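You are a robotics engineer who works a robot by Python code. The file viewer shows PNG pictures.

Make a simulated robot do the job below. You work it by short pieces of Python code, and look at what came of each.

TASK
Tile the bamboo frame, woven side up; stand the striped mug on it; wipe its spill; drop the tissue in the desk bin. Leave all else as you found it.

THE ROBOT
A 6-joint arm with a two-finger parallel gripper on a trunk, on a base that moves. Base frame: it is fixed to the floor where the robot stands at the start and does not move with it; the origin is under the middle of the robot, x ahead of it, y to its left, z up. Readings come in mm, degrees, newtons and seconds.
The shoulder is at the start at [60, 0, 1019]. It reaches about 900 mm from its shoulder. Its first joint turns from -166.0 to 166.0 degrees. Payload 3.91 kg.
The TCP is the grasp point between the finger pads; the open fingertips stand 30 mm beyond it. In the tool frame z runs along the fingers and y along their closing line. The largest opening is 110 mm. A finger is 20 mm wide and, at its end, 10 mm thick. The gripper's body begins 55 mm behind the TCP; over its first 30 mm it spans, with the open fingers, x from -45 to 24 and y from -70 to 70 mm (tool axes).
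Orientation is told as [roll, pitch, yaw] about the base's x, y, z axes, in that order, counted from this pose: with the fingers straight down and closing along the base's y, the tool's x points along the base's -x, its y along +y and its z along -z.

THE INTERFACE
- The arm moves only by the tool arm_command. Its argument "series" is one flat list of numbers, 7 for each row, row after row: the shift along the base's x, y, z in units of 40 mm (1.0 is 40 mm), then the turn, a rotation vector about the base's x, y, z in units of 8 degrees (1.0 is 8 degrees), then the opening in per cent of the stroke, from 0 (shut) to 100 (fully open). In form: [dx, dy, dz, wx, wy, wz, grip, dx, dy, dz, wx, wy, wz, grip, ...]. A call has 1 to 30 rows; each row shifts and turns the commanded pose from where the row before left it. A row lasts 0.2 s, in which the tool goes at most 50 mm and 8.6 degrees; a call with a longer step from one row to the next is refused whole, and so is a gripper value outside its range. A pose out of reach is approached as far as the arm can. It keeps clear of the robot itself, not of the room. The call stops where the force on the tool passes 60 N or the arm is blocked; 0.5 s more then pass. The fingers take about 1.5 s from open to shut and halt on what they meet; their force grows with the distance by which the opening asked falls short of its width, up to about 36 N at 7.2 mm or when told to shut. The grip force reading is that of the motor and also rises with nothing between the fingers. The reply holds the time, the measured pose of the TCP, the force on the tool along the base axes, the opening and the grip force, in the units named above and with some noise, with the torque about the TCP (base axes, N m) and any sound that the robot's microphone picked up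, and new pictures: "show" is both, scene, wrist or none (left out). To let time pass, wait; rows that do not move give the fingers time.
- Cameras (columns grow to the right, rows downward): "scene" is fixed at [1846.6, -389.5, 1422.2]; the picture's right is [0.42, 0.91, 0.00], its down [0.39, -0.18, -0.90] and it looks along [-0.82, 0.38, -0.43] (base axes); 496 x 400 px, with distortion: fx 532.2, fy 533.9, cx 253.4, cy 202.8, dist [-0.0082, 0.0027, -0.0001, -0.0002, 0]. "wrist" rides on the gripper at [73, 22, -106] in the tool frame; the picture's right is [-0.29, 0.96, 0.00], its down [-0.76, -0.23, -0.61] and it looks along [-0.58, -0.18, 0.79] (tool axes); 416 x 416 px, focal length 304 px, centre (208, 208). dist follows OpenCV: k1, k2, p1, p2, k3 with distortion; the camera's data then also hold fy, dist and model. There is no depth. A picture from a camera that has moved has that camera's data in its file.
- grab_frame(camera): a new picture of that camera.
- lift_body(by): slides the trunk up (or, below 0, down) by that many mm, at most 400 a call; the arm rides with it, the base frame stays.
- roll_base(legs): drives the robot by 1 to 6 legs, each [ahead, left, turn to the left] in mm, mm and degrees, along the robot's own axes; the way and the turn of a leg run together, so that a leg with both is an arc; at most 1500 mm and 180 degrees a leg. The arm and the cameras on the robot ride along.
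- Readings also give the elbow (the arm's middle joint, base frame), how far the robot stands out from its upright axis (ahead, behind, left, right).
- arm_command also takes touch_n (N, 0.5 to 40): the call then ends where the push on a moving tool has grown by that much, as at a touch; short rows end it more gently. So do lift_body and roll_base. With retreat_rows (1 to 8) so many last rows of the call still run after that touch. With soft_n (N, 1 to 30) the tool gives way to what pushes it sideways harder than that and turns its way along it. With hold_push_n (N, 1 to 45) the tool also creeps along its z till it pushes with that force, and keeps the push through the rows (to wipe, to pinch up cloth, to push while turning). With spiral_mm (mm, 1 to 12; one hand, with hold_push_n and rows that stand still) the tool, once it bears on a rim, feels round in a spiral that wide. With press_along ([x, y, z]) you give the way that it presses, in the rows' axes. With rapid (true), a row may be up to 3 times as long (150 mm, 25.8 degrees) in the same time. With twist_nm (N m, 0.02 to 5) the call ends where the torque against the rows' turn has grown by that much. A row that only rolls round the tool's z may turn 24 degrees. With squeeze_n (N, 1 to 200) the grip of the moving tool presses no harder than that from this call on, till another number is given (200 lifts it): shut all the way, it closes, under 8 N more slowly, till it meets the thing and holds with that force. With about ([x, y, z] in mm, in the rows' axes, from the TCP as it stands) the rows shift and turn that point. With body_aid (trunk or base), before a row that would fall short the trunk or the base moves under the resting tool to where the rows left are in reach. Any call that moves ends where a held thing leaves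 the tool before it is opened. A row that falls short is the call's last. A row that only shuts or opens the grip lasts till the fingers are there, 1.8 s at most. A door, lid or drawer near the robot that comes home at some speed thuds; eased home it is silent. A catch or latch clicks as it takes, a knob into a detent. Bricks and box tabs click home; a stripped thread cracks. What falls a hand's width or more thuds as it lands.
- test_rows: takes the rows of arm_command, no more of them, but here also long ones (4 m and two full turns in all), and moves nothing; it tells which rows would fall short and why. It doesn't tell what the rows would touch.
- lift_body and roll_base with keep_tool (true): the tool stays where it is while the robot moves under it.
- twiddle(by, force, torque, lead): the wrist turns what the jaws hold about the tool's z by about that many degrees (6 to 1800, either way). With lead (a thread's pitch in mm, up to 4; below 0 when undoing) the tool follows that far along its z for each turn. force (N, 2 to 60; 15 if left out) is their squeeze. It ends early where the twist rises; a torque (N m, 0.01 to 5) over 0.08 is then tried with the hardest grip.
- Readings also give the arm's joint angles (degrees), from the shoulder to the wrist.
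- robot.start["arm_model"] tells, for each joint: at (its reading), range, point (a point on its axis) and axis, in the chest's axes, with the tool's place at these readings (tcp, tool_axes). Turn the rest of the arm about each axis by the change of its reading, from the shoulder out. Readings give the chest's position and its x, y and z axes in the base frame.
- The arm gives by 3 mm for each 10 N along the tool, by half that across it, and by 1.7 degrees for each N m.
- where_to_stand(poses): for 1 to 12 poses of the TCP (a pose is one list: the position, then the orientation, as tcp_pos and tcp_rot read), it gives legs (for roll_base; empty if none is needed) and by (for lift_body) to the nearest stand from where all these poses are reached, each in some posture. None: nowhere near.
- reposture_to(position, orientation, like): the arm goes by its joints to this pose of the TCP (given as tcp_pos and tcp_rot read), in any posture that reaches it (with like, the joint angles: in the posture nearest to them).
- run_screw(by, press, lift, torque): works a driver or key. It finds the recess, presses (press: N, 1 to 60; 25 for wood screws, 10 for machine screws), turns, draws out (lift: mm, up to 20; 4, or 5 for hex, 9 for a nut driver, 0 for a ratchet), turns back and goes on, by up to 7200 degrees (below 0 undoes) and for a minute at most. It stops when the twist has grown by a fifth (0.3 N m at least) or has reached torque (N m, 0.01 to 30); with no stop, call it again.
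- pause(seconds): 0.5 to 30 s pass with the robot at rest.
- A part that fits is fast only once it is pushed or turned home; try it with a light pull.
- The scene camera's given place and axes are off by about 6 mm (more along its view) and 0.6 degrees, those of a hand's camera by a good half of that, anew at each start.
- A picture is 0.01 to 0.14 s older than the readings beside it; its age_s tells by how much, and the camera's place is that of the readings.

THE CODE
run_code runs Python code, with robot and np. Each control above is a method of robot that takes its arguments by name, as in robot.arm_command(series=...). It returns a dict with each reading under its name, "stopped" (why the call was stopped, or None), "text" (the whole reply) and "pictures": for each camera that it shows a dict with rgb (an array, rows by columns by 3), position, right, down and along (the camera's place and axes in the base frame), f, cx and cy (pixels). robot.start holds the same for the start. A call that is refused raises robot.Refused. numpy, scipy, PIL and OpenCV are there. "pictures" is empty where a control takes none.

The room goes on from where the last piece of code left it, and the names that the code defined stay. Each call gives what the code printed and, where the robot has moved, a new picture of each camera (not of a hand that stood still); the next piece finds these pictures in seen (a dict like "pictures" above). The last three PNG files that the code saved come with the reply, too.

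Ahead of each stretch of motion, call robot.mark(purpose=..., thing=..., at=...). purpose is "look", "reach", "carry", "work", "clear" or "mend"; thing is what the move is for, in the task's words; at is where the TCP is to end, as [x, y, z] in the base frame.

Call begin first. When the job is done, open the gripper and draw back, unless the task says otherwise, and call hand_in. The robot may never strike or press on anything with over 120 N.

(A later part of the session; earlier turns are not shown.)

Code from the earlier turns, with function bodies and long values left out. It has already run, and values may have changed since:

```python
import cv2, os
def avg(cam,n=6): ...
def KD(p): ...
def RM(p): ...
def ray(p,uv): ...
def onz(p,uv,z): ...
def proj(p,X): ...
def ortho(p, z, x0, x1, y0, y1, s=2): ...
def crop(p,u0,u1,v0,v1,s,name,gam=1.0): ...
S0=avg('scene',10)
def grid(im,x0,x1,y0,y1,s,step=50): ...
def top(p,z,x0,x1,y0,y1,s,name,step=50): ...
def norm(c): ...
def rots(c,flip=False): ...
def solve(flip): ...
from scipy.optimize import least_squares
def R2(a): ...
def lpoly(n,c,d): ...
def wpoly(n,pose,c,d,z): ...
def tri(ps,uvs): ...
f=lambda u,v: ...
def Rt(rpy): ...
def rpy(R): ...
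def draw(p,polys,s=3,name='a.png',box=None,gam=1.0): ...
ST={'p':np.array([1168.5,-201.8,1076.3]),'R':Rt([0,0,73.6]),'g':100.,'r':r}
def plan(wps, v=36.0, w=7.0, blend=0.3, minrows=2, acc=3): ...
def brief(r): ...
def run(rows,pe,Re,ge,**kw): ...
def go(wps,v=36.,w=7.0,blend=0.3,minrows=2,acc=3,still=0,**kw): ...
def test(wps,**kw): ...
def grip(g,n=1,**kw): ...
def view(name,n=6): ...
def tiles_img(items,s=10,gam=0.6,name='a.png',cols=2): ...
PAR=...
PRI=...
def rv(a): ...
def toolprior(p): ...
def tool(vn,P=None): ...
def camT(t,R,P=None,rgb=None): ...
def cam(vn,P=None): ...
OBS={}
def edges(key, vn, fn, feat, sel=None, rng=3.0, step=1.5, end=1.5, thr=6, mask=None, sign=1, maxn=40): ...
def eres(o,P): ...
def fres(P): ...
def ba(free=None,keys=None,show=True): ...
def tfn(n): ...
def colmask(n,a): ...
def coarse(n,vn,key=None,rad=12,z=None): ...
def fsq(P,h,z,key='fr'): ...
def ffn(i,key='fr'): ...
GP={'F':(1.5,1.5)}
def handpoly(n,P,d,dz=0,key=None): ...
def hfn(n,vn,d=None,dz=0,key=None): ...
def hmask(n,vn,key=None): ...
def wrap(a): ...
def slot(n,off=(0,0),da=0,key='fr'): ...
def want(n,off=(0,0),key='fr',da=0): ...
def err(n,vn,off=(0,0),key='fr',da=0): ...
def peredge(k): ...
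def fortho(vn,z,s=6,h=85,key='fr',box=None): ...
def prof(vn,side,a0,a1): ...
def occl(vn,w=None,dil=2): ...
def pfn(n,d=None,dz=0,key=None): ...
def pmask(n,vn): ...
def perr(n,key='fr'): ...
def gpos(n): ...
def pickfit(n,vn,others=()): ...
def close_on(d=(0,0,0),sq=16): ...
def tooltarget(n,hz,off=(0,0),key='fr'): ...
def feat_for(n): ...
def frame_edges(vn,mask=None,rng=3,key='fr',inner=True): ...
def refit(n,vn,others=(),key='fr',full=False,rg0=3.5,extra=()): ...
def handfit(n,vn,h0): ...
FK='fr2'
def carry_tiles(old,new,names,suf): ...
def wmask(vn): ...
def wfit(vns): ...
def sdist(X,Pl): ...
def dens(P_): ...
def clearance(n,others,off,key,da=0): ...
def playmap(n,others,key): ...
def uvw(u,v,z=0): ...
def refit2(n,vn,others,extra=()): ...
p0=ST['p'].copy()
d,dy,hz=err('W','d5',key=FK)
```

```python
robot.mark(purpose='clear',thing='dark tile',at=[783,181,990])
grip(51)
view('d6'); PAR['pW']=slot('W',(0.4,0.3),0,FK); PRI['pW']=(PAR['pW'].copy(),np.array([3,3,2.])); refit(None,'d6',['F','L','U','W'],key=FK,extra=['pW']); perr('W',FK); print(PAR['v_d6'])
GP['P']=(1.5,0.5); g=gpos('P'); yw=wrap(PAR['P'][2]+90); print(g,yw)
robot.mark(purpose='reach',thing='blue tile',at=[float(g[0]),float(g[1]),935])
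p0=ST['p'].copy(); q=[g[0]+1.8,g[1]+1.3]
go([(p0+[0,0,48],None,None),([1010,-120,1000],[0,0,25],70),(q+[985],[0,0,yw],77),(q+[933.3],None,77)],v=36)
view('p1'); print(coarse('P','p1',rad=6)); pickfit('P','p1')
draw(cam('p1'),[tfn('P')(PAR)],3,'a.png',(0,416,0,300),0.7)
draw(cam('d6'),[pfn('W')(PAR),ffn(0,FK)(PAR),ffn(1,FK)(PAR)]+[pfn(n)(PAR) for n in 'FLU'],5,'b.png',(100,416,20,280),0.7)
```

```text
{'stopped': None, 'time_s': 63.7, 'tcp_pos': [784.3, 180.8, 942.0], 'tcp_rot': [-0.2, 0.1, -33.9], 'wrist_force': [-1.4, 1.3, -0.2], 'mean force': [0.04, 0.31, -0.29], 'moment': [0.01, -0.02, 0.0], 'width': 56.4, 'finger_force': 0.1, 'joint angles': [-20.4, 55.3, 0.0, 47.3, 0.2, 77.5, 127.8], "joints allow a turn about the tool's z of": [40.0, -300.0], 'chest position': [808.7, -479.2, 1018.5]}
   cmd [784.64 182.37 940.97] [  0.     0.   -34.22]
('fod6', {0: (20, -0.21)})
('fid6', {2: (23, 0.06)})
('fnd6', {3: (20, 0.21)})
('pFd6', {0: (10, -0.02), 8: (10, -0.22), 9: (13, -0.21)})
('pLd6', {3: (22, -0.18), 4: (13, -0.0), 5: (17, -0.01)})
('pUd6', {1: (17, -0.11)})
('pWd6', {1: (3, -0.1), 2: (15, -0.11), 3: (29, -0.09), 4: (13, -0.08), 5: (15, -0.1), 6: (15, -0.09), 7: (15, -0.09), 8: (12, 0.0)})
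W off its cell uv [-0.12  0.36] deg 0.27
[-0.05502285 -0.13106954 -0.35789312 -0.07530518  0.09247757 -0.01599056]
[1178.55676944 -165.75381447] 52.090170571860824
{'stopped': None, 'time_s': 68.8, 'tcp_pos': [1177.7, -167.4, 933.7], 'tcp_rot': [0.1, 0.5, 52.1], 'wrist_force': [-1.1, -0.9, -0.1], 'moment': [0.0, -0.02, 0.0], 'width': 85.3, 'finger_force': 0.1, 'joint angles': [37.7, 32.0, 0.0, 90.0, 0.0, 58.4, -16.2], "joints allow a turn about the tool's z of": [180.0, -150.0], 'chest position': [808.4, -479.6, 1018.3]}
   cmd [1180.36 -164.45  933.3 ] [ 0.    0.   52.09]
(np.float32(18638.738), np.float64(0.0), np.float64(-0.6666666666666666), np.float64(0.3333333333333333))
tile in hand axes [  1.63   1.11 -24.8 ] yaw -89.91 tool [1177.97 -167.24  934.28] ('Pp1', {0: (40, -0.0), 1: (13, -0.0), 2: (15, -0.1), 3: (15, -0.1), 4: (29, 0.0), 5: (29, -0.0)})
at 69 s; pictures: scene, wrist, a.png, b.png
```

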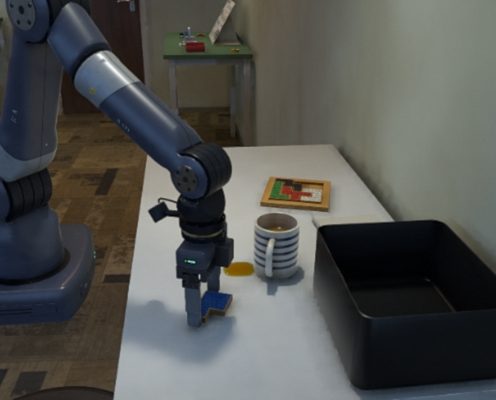

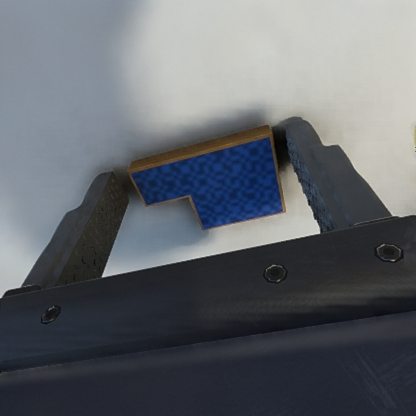

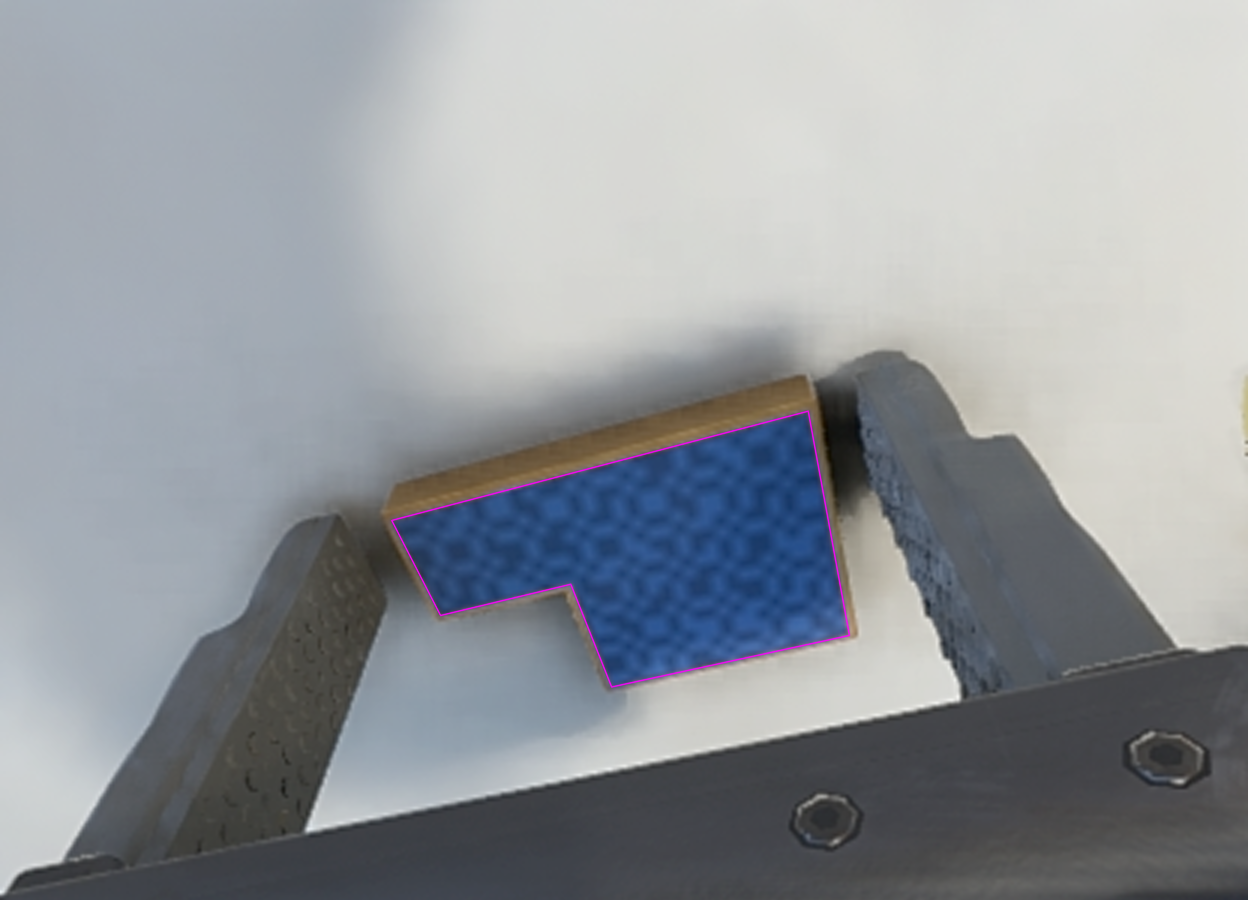

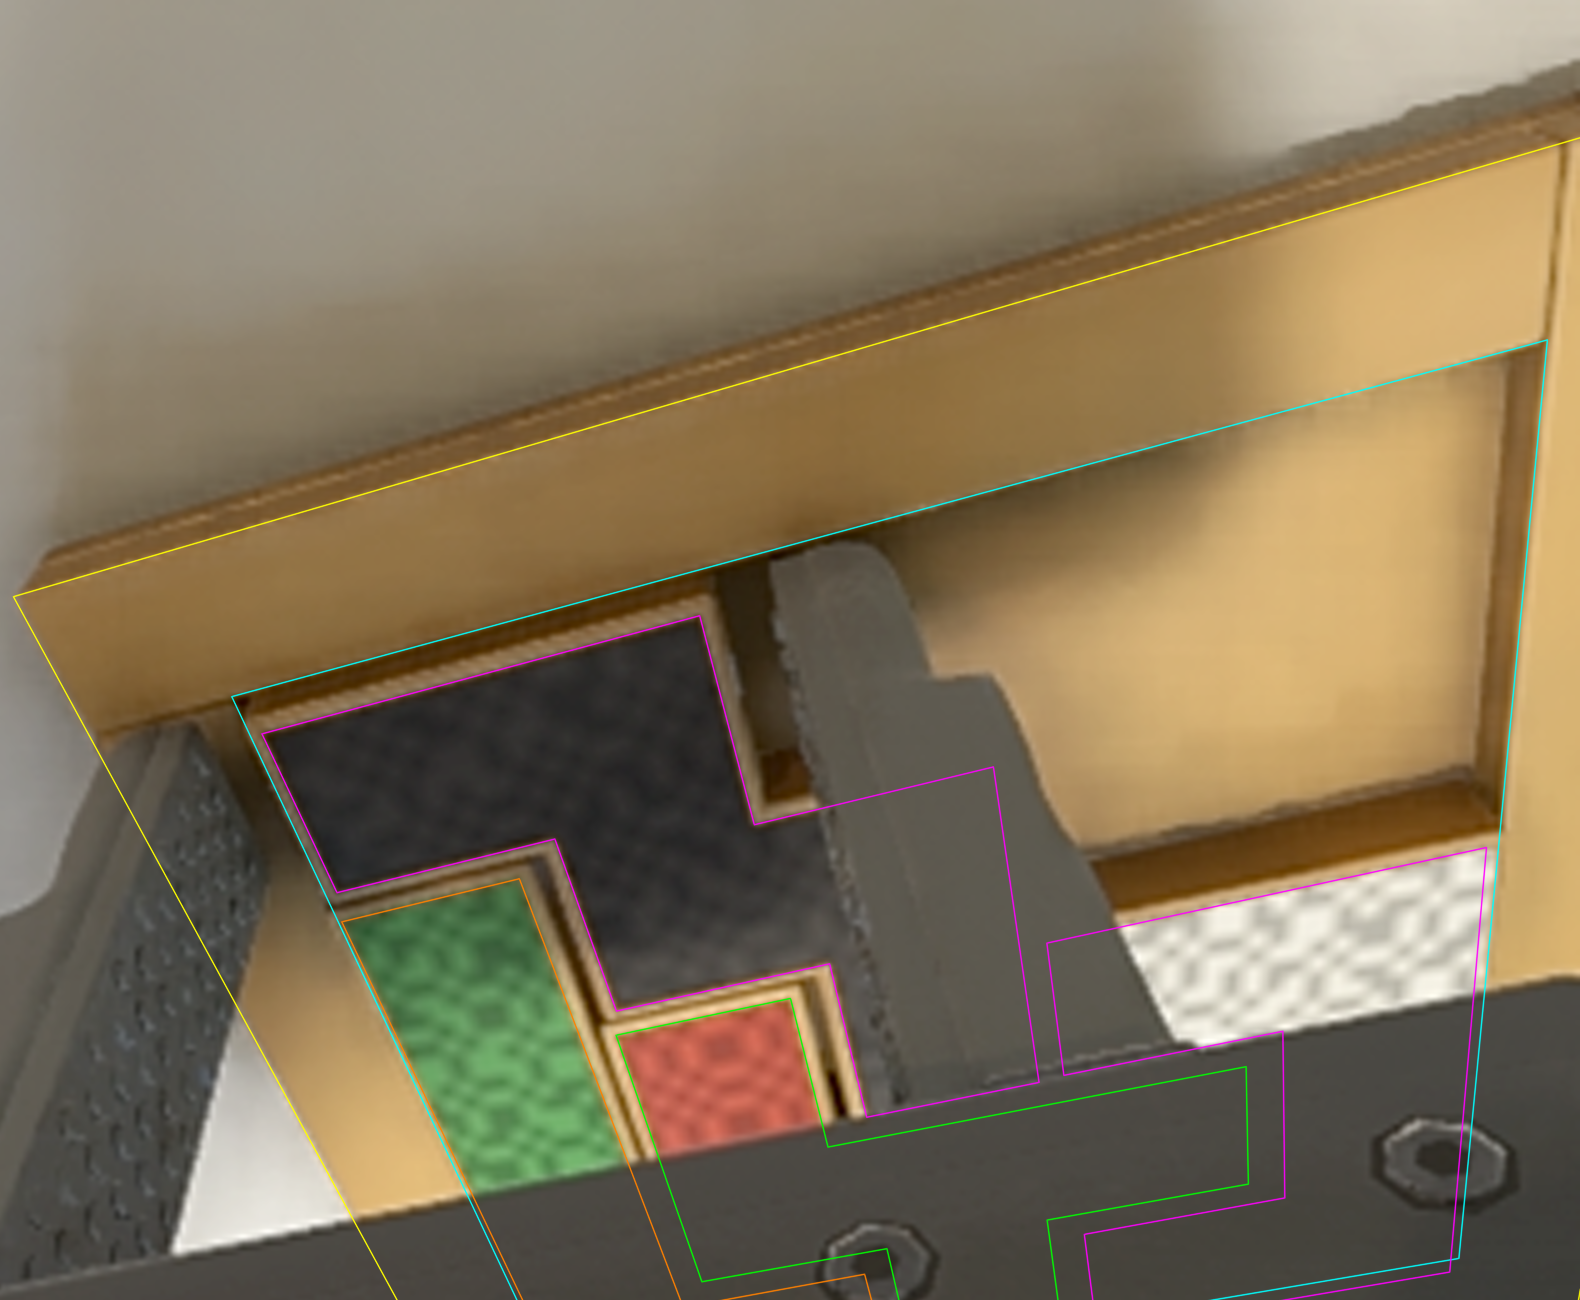

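```python
dh=R2(52.1)@[1.6,1.0]
r=close_on((dh[0],dh[1],1.3),sq=18)
view('p2'); handfit('P','p2',[0,0,-26.2,0,0,-90])
draw(cam('p2'),[hfn('P','p2')(PAR),hfn('P','p2',0.6,-1)(PAR),hfn('P','p2',0.6,-10)(PAR)],7,'b.png',(100,325,105,260),0.7)
t,yw=tooltarget('P',9,(-0.9,0.9),FK); print(t,yw)
if 68<r['width']<73 and PAR['hP'][2]>-27.2:
    robot.mark(purpose='carry',thing='blue tile',at=[float(t[0]),float(t[1]),946])
    p0=ST['p'].copy(); t=t+[1.7,2.0,-1.6]
    go([(p0+[0,0,48],None,None),([1010,-120,1000],[0,0,25],None),(t+[0,0,26],[0,0,yw],None),(t,None,None)],v=32)
    view('p3'); refit('P','p3',['F','L','U','W'],key=FK,extra=['pW','pUb'])
    [perr(n,FK) for n in 'FLUW']; print(PAR['v_p3'],PAR['hP'])
    d,dy,hz=err('P','p3',key=FK); playmap('P','UW',FK)
    draw(cam('p3'),[hfn('P','p3')(PAR),ffn(0,FK)(PAR),ffn(1,FK)(PAR)]+[pfn(n)(PAR) for n in 'FLUW'],4,'a.png',(0,416,0,290),0.7)
```

```text
{'stopped': None, 'time_s': 70.1, 'tcp_pos': [1179.2, -164.3, 935.4], 'tcp_rot': [0.3, 0.1, 52.1], 'wrist_force': [0.1, 0.1, 1.0], 'moment': [0.01, 0.0, -0.03], 'width': 70.5, 'finger_force': 15.4, 'joint angles': [37.6, 31.9, 0.0, 89.8, 0.2, 58.4, -16.2], "joints allow a turn about the tool's z of": [180.0, -150.0], 'chest position': [808.3, -479.7, 1018.3]}
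   cmd [1180.55 -162.58  934.6 ] [ 0.    0.   52.09]
hP [-3.900e-01 -1.200e-01 -2.655e+01 -7.000e-02 -3.600e-01 -8.977e+01] +- [0.16 0.06 0.31 0.29 0.25 0.15]
{'hPp2': (128, 0.01)} fing 0.67
('hPp2', {0: (40, -0.0), 2: (15, -0.0), 3: (15, -0.0), 4: (29, -0.0), 5: (29, -0.01)})
[817.25239988 229.77994596 955.77867041] -33.71583521796617
{'stopped': None, 'time_s': 75.6, 'tcp_pos': [818.5, 229.7, 955.3], 'tcp_rot': [0.2, 0.0, -33.3], 'wrist_force': [0.4, -0.3, -0.1], 'moment': [0.01, 0.01, 0.01], 'width': 70.5, 'finger_force': 16.0, 'joint angles': [-17.1, 64.4, 0.0, 27.4, -0.1, 88.0, 124.0], "joints allow a turn about the tool's z of": [40.0, -290.0], 'chest position': [807.0, -478.9, 1018.4]}
   cmd [818.95 231.78 954.18] [  0.     0.   -33.72]
('fop3', {0: (25, -0.1), 2: (14, 0.1)})
('fnp3', {3: (24, 0.1)})
('hPp3', {0: (40, -0.1), 2: (15, 0.1), 3: (15, 0.0), 4: (29, -0.0), 5: (29, -0.0)})
('pFp3', {0: (16, -0.1), 6: (4, -0.2), 7: (31, -0.1), 8: (15, -0.2), 9: (10, -0.3)})
('pLp3', {3: (10, -0.3)})
('pUp3', {0: (12, 0.02), 2: (5, 0.08), 3: (15, 0.02), 4: (6, -0.02)})
('pWp3', {0: (5, -0.4), 3: (29, -0.0), 4: (13, 0.0), 7: (10, -0.05), 8: (15, -0.1), 9: (13, -0.1)})
F off its cell uv [-0.53 -0.69] deg -0.29
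L off its cell uv [-0.35 -0.3 ] deg 0.31
U off its cell uv [0.15 0.01] deg -0.06
W off its cell uv [-0.09  0.31] deg 0.42
[-1.31377977  0.04211958 -0.27793181 -0.0121057   0.12915213  0.02140399] [ -0.37823779  -0.12182825 -26.50449832  -0.14110332  -0.28134161
 -89.7740972 ]
to go: world [ 0.49 -1.26] frame uv [ 1.11 -0.78] yaw -0.41 tile bottom over rim 9.13 tool [816.96 229.77 955.86] [  0.12   0.05 -33.3 ]
    [-1.2 -0.9 -0.6 -0.3  0.   0.3  0.6  0.9  1.2]
1.2 [-0.26, -0.26, -0.26, -0.26, -0.26, -0.26, -0.26, -0.26, -0.31]
0.9 [-0.26, 0.04, 0.04, 0.04, 0.04, 0.04, 0.04, -0.01, -0.31]
0.6 [-0.26, 0.04, 0.34, 0.34, 0.34, 0.34, 0.29, -0.01, -0.31]
0.3 [-0.26, 0.04, 0.34, 0.64, 0.64, 0.59, 0.29, -0.01, -0.31]
0.0 [-0.26, 0.04, 0.34, 0.64, 0.77, 0.59, 0.29, -0.01, -0.31]
-0.3 [-0.26, 0.04, 0.34, 0.47, 0.47, 0.47, 0.29, -0.01, -0.31]
-0.6 [-0.26, 0.04, 0.18, 0.17, 0.17, 0.17, 0.17, -0.01, -0.31]
-0.9 [-0.26, -0.12, -0.12, -0.13, -0.13, -0.13, -0.13, -0.13, -0.31]
-1.2 [-0.42, -0.42, -0.42, -0.43, -0.43, -0.43, -0.43, -0.43, -0.44]
at 76 s; pictures: scene, wrist, b.png, a.png
```

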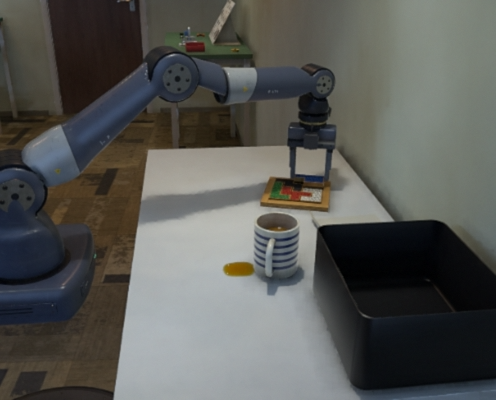

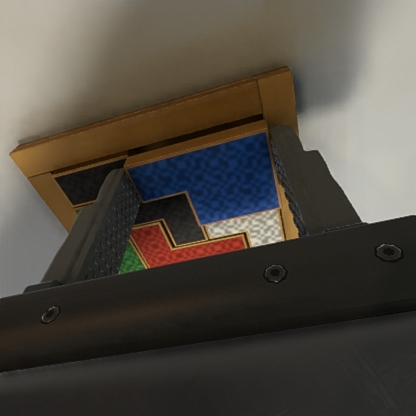

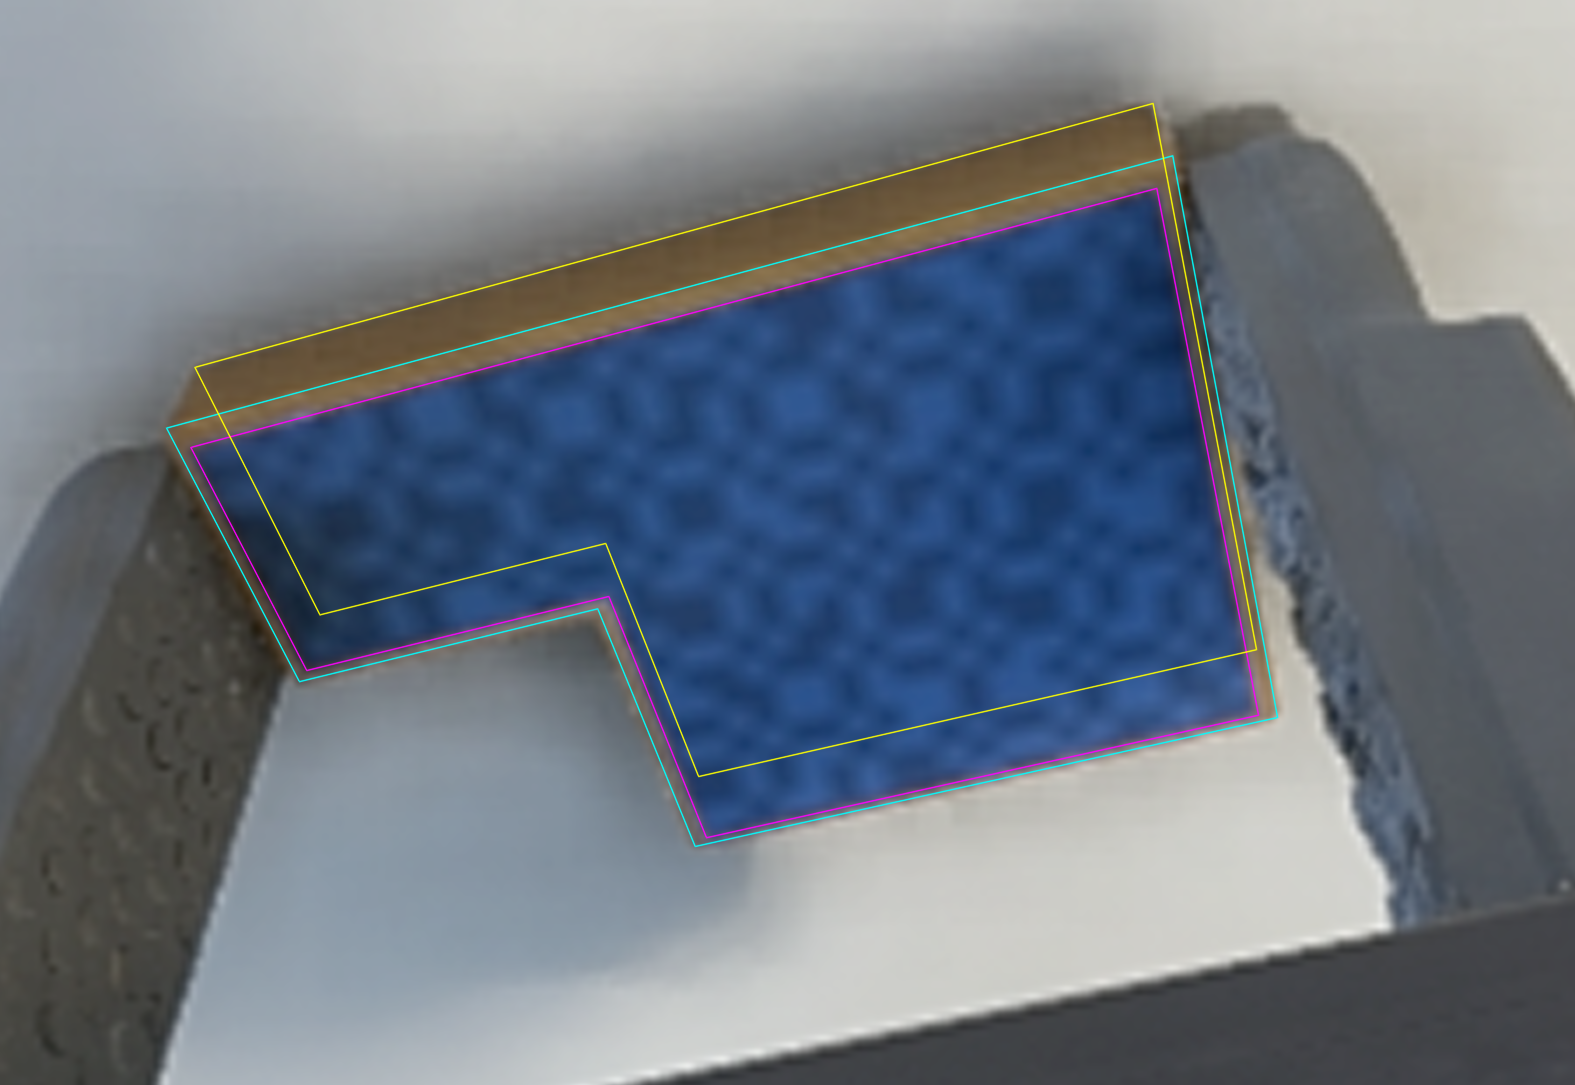

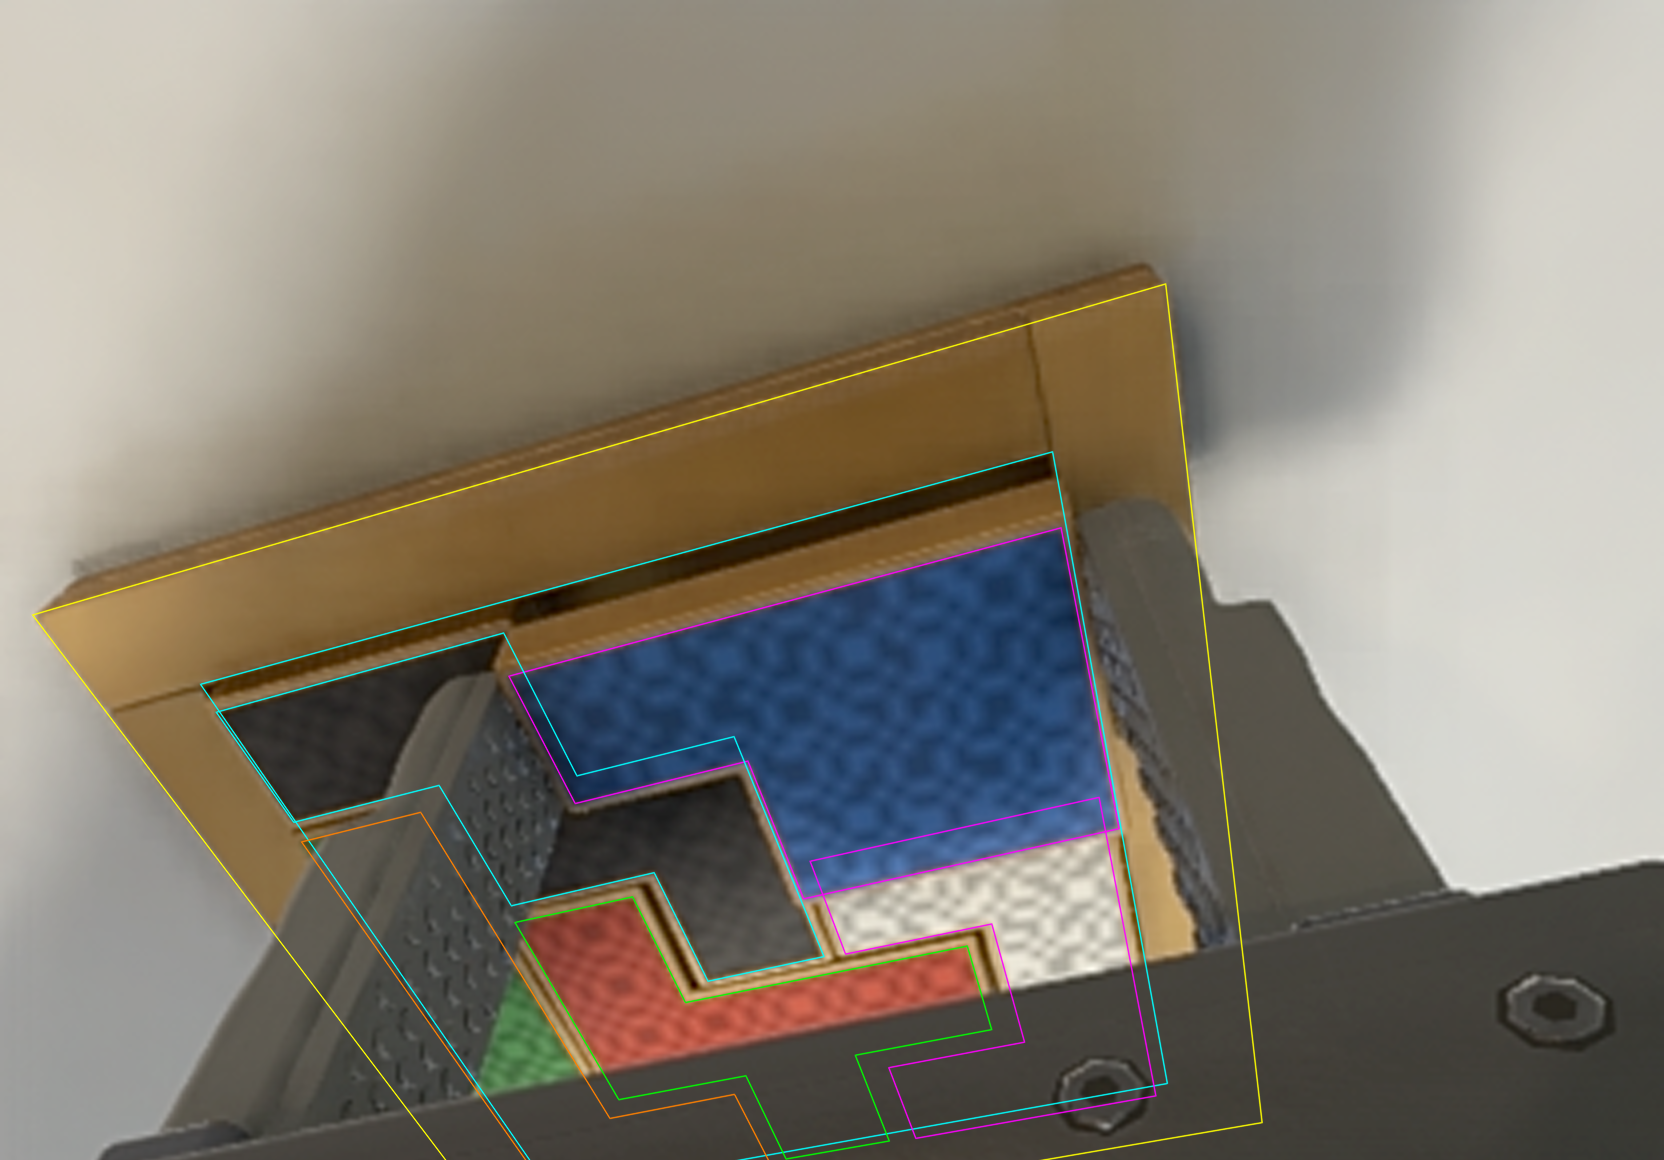

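```python
p0=ST['p'].copy()
r=go([(p0+uvw(0.3,-0.1,-4),rv([0,0,-0.35])@ST['R'],None),(p0+uvw(0.7,-0.4,-hz+1.6),None,None)],v=1.5,acc=1,touch_n=2.5)
view('p4'); refit('P','p4',['F','L','U','W'],key=FK); d,dy,hz=err('P','p4',key=FK); print(PAR['v_p4'].round(2),PAR['hP'].round(2))
print(clearance('P','UW',-R2(-PAR[FK][2])@d,FK,-dy))
```

```text
{'stopped': None, 'time_s': 77.3, 'tcp_pos': [819.3, 229.7, 947.7], 'tcp_rot': [0.0, -0.1, -33.9], 'wrist_force': [-0.5, 0.3, 0.8], 'moment': [0.01, -0.06, 0.02], 'width': 70.5, 'finger_force': 15.2, 'joint angles': [-17.0, 64.5, 0.0, 28.5, -0.1, 86.9, 124.4], "joints allow a turn about the tool's z of": [40.0, -290.0], 'chest position': [806.9, -478.8, 1018.4]}
   cmd [819.32 231.06 946.65] [  0.     0.   -34.07]
('fop4', {0: (24, -0.2), 2: (15, 0.08)})
('fnp4', {3: (22, 0.01)})
('hPp4', {0: (40, -0.1), 2: (15, 0.1), 3: (15, 0.0), 4: (29, -0.0), 5: (29, 0.0)})
('pFp4', {0: (11, -0.1), 7: (18, 0.0), 8: (15, -0.1), 9: (9, -0.2)})
('pLp4', {3: (6, -0.1)})
('pUp4', {0: (11, 0.09), 2: (9, -0.1), 3: (15, -0.0), 4: (2, -0.1)})
('pWp4', {0: (9, -0.6), 3: (29, -0.0), 4: (13, 0.1), 7: (10, -0.0), 8: (15, 0.2), 9: (13, -0.1)})
to go: world [-0.57 -0.1 ] frame uv [-0.42 -0.39] yaw 0.13 tile bottom over rim 0.96 tool [818.04 228.76 947.65] [ -0.09  -0.08 -33.83]
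[-0.3  -0.56 -0.13 -0.05  0.08  0.04] [ -0.38  -0.12 -26.47  -0.17  -0.24 -89.78]
{'wall': np.float64(0.5207281115900884), 'U': np.float64(0.8737570965394321), 'W': np.float64(0.49580839808588195)}
at 77 s; pictures: scene, wrist
```

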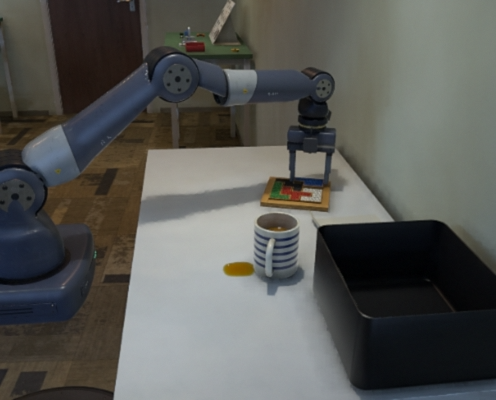

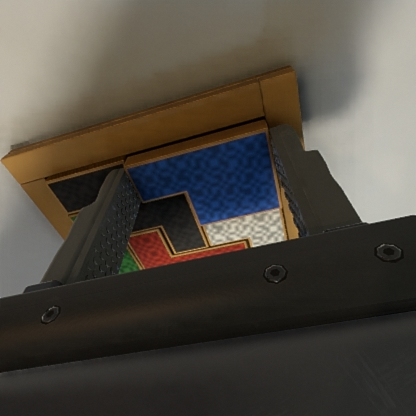

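```python
p0=ST['p'].copy()
r=go([(p0+uvw(0.1,-0.3,-2.0),None,None)],v=0.8,acc=1,touch_n=2.5)
view('p5'); refit('P','p5',['F','L','U','W'],key=FK); d,dy,hz=err('P','p5',key=FK); print(PAR['v_p5'].round(2),PAR['hP'].round(2))
cl=clearance('P','UW',-R2(-PAR[FK][2])@d,FK,-dy); print(cl)
if hz<-0.3 and cl['wall']>0 and not r['stopped']:
    robot.mark(purpose='clear',thing='blue tile',at=[818,229,990])
    grip(70)
    view('p6'); PAR['pP']=slot('P',(0,0),0,FK); PRI['pP']=(PAR['pP'].copy(),np.array([3,3,2.])); refit(None,'p6',list('FLUWP'),key=FK,extra=['pP']); perr('P',FK); print(PAR['v_p6'])
    draw(cam('p6'),[pfn('P')(PAR),ffn(0,FK)(PAR),ffn(1,FK)(PAR)]+[pfn(n)(PAR) for n in 'FLUW'],4,'a.png',(0,416,0,290),0.7)
    crop(avg('scene'),250,345,160,220,12,'b.png',0.8)
```

```text
{'stopped': None, 'time_s': 78.1, 'tcp_pos': [819.2, 229.5, 947.3], 'tcp_rot': [0.0, -0.1, -33.9], 'wrist_force': [-0.2, 0.0, 0.2], 'moment': [-0.01, 0.02, 0.02], 'width': 70.5, 'finger_force': 15.7, 'joint angles': [-17.0, 64.5, 0.0, 28.9, -0.1, 86.5, 124.4], "joints allow a turn about the tool's z of": [40.0, -290.0], 'chest position': [806.9, -478.8, 1018.4]}
   cmd [819.23 230.75 944.65] [  0.     0.   -34.07]
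('fop5', {0: (23, -0.1), 2: (13, 0.0)})
('hPp5', {0: (40, -0.0), 2: (15, 0.0), 3: (15, -0.0), 4: (29, 0.0), 5: (29, 0.0)})
('pFp5', {0: (10, -0.15), 8: (15, -0.1), 9: (9, -0.3)})
('pLp5', {3: (5, -0.2)})
('pUp5', {0: (11, 0.2), 2: (10, -0.1), 3: (15, 0.0), 4: (1, -0.1)})
('pWp5', {0: (10, -0.5), 3: (24, -0.0), 4: (13, 0.1), 7: (11, 0.0), 8: (15, 0.1), 9: (13, -0.1)})
to go: world [-0.4   0.04] frame uv [-0.36 -0.19] yaw 0.11 tile bottom over rim -0.09 tool [817.87 228.58 946.58] [-3.000e-02 -6.000e-02 -3.381e+01]
[-0.28 -0.81 -0.46 -0.05  0.09  0.04] [ -0.39  -0.13 -26.44  -0.17  -0.23 -89.78]
{'wall': np.float64(0.7279188830028644), 'U': np.float64(0.9519628597210669), 'W': np.float64(0.5552066398991196)}
at 78 s; pictures: scene, wrist
```

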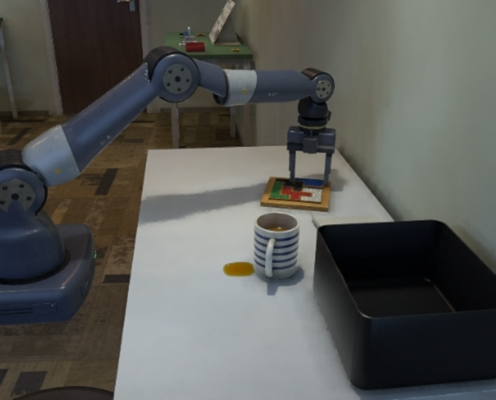

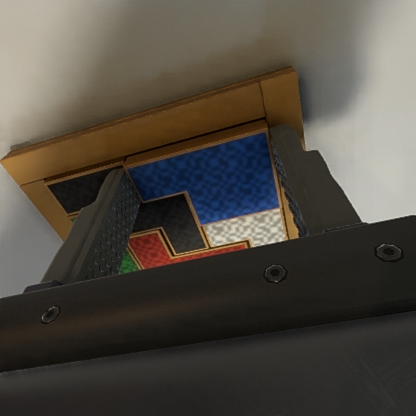

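```python
robot.mark(purpose='clear',thing='blue tile',at=[818,229,990])
d=np.array([0,0,-0.8])
run([list(d/40)+[0,0,0,0],[0]*6+[70]],ST['p']+d,ST['R'],70)
view('p6'); PAR['pP']=slot('P',(0,0),0,FK); PRI['pP']=(PAR['pP'].copy(),np.array([3,3,2.])); refit(None,'p6',list('FLUWP'),key=FK,extra=['pP']); perr('P',FK); print(PAR['v_p6'])
draw(cam('p6'),[pfn('P')(PAR),ffn(0,FK)(PAR),ffn(1,FK)(PAR)]+[pfn(n)(PAR) for n in 'FLUW'],4,'a.png',(0,416,0,290),0.7)
S3=avg('scene'); crop(S3,210,345,160,300,9,'b.png',0.8)
```

```text
{'stopped': None, 'time_s': 79.2, 'tcp_pos': [818.3, 227.9, 945.6], 'tcp_rot': [-0.1, -0.2, -33.9], 'wrist_force': [-0.6, -1.1, 0.0], 'moment': [-0.04, 0.01, 0.01], 'width': 79.4, 'finger_force': 0.1, 'joint angles': [-17.0, 64.6, 0.0, 28.8, -0.1, 86.7, 124.5], "joints allow a turn about the tool's z of": [40.0, -290.0], 'chest position': [806.9, -478.9, 1018.4]}
   cmd [819.23 230.75 943.85] [  0.     0.   -34.07]
('fop6', {0: (20, -0.31), 2: (10, 0.35)})
('pFp6', {0: (15, -0.2), 8: (14, 0.0), 9: (13, -0.3)})
('pLp6', {3: (10, -0.05)})
('pUp6', {0: (13, 0.4), 1: (29, 0.7), 2: (13, -0.2), 3: (15, 0.2), 4: (1, -0.2)})
('pWp6', {0: (29, -0.7), 1: (15, -0.3), 2: (15, -0.19), 3: (21, -0.0), 4: (10, 0.24), 7: (14, -0.05), 8: (15, 0.4), 9: (13, -0.1)})
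('pPp6', {0: (40, -0.01), 1: (13, -0.11), 2: (15, 0.01), 3: (15, -0.11), 4: (29, -0.1), 5: (29, -0.1)})
P off its cell uv [0.3  0.06] deg -0.1
[ 0.47091768  1.00520629  0.44339156 -0.05798087  0.02518636 -0.0553326 ]
at 79 s; pictures: scene, wrist, a.png, b.png
```

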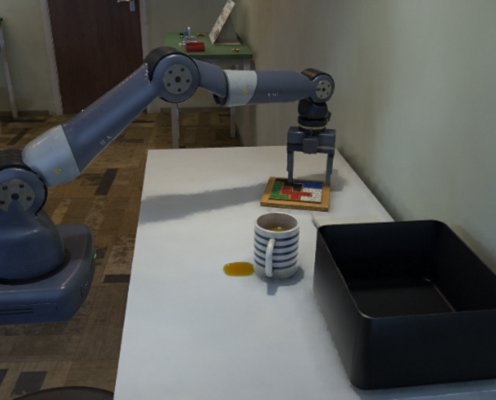

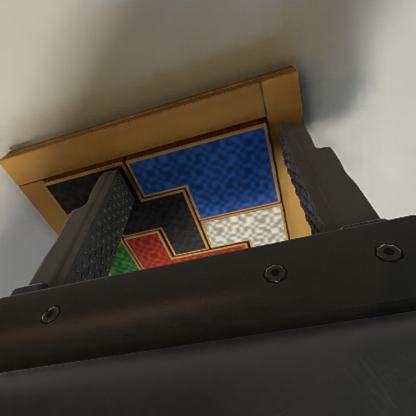

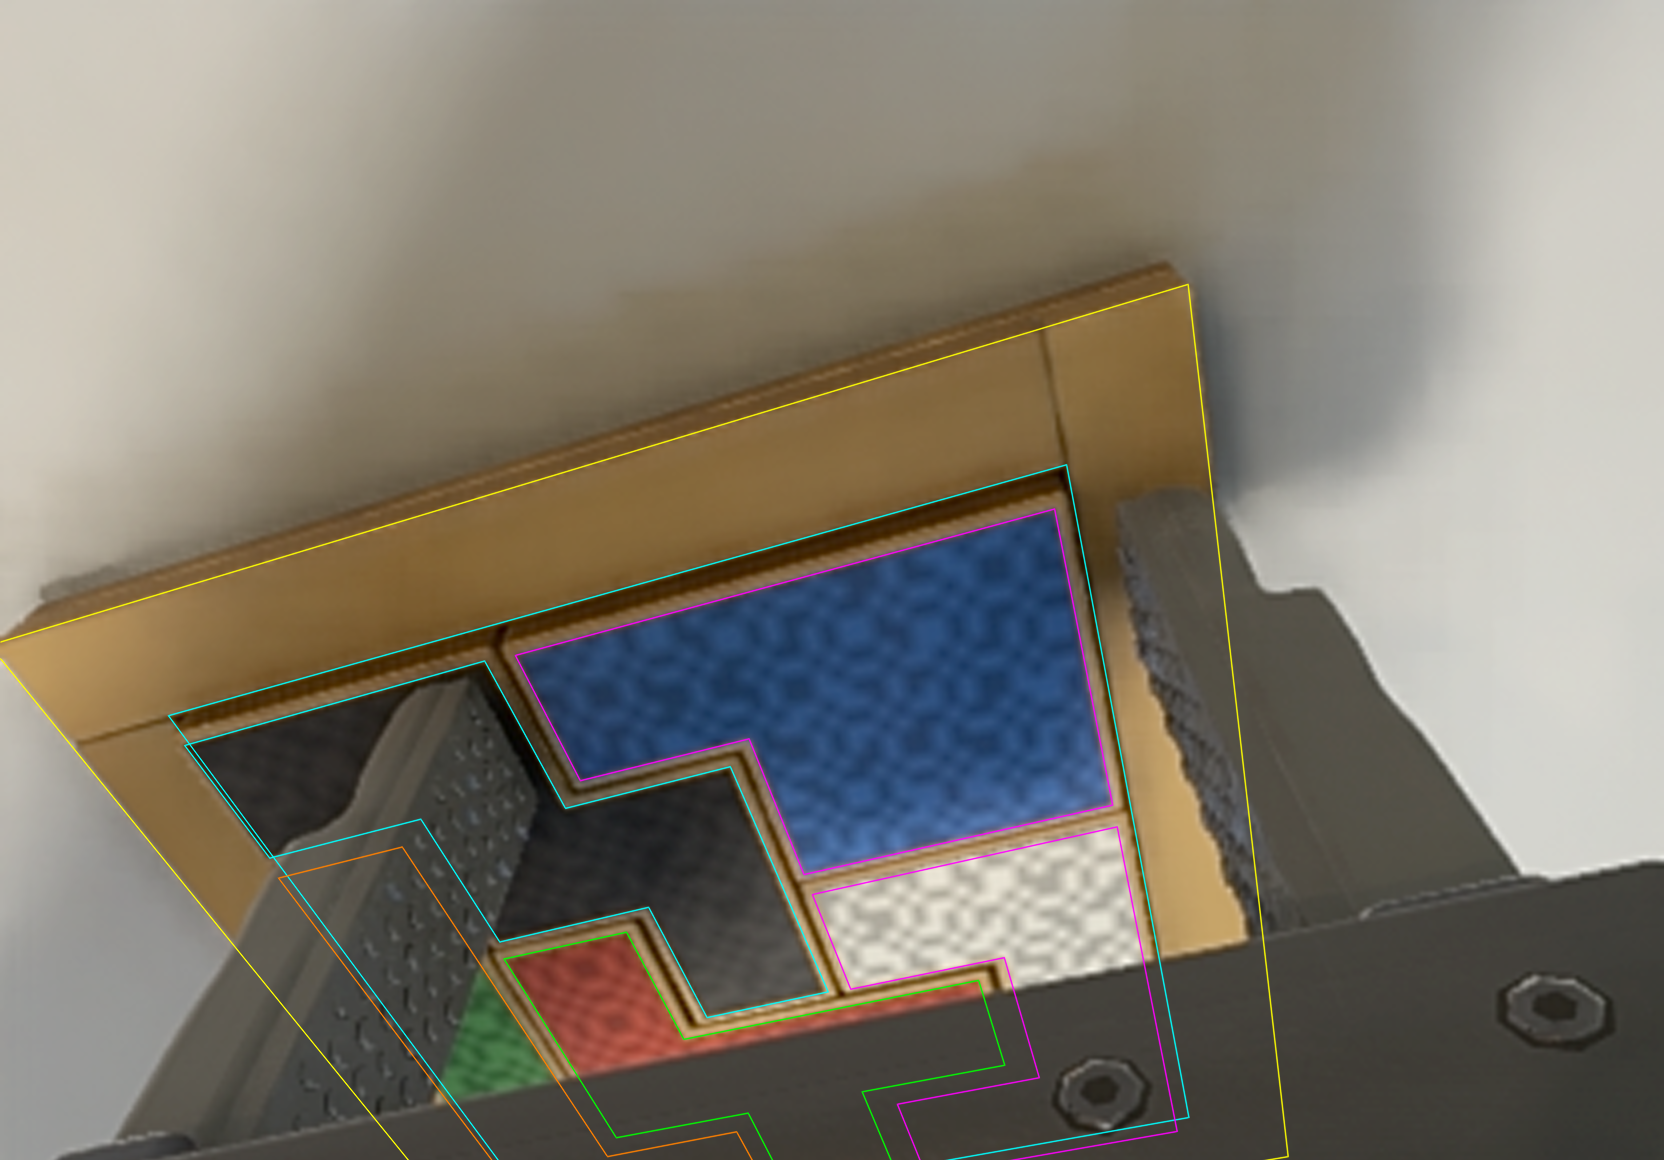

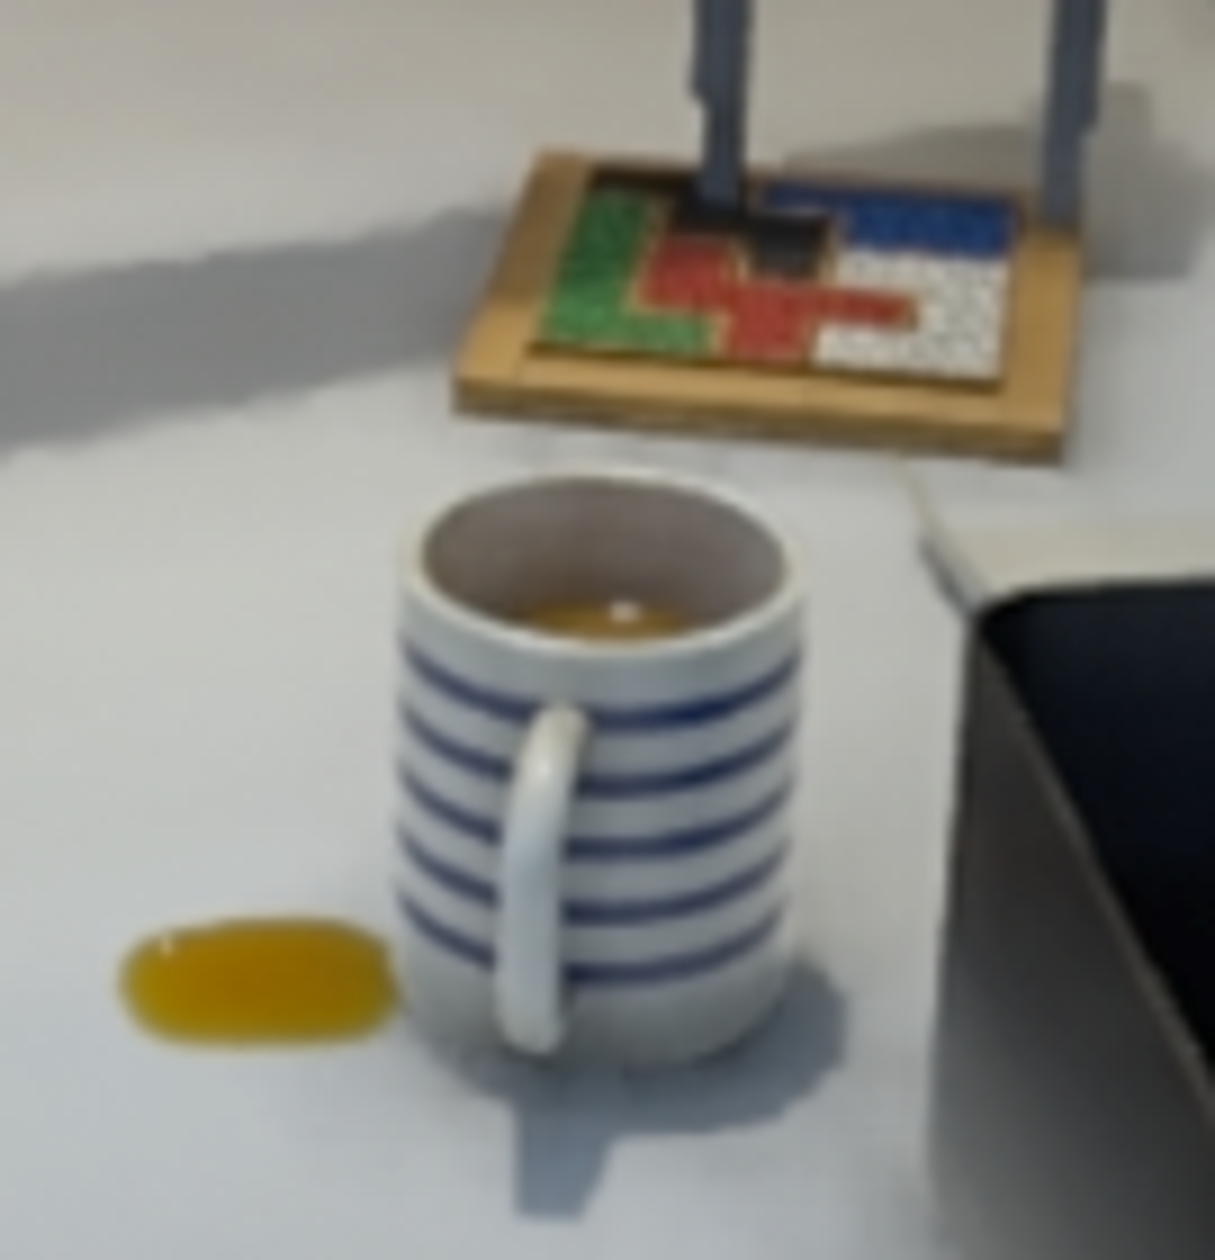

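```python
c_=PAR['c'][0]; zt=PAR['zt'][0]; ZT=zt-10
def scam(x,rgb=None):
    p=dict(S0); M=RM(S0)@rv(x[3:]).T; p.update(position=S0['position']+x[:3],right=M[0],down=M[1],along=M[2])
    if rgb is not None: p['rgb']=rgb
    return p
Pp=wpoly('P',PAR['P'],c_,0.6,zt-.5); Pw=wpoly('W',PAR['W'],c_,0.6,zt-.5); Pl=wpoly('L',PAR['L'],c_,0.6,zt-.5); Pu=wpoly('U',PAR['U'],c_,0.6,zt-.5); Pf=wpoly('F',PAR['F'],c_,0.6,zt-.5); Fo=ffn(1)(PAR)
f2=lambda u,v:(250+u/9-.5,165+v/9-.5); f3=lambda u,v:(u/3-.5,v/3-.5)
cor=[(Pp[0],f(505,950)),(Pp[5],f(745,988)),(Pp[1],f(372,1178)),(Pp[2],f(502,1192)),(Pw[1],f(392,640)),(Pw[3],f(226,666)),(Pw[4],f(95,778)),(Pw[0],f(584,700)),
(Pl[0],f(477,88)),(Pl[5],f(842,87)),(Pu[0],f(403,408)),(Pu[1],f(690,465)),(Pu[2],f(775,378)),(Fo[0],f2(175,98)),(Fo[3],f2(722,138)),(Fo[2],f2(712,375)),(Fo[1],f2(99,328)),
(Pf[0],f3(601,1080)),(Pf[9],f3(645,1069)),(Pf[7],f3(763,1068))]
X_=np.array([a for a,b in cor]); U_=np.array([b for a,b in cor])
s_=least_squares(lambda x:np.r_[((proj(scam(x),X_)-U_)/0.4).ravel(),x/np.array([8,8,8,.6,.6,.6])],np.zeros(6),loss='soft_l1'); SX=s_.x; print(SX.round(2),np.abs(proj(scam(SX),X_)-U_).max(1).round(1))
SC=scam(SX,S3['rgb'])
f4=lambda u,v:(210+u/9-.5,160+v/9-.5)
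def circ(cx,cy,r,z,n=90): a=np.linspace(0,2*np.pi,n,endpoint=False); return np.c_[cx+r*np.cos(a),cy+r*np.sin(a),np.full(n,z)]
for z in(990,995,1000,1005):
    Q=onz(SC,[f4(403,555),f4(808,568),f4(608,463),f4(603,661)],z); print(z,Q.mean(0).round(1),np.linalg.norm(Q[0]-Q[1]).round(1),np.linalg.norm(Q[2]-Q[3]).round(1))
print('spill',onz(SC,[f4(117,985),f4(400,990),f4(270,915),f4(260,1048)],ZT).round())
top(SC,ZT,950,1500,-150,330,2.5,'a.png')
top(cam('u3'),ZT+1,900,1120,80,300,5,'b.png',20)
Q=onz(SC,[f4(403,555),f4(808,568),f4(608,463),f4(603,661)],997).mean(0)
draw(SC,[circ(Q[0],Q[1],37,997),circ(Q[0],Q[1],37,ZT+12),circ(Q[0],Q[1],30,ZT)],9,'c.png',(210,345,190,300),0.8)
```

```text
[ 1.52  0.13 -3.46  0.82 -0.25  0.42] [0.3 0.2 0.2 0.6 0.2 0.2 0.1 0.4 0.3 0.4 0.1 0.2 0.3 0.2 0.1 0.2 0.3 1.4
 0.7 0.4]
990 [1107.1   -5.   990. ] 79.1 84.5
995 [1115.8   -9.4  995. ] 78.2 83.5
1000 [1124.4  -13.9 1000. ] 77.3 82.5
1005 [1133.1  -18.4 1005. ] 76.4 81.5
spill [[1080.  -98.  899.]
 [1104.  -46.  899.]
 [1067.  -59.  899.]
 [1112.  -80.  899.]]
at 79 s; pictures: a.png, b.png, c.png
```

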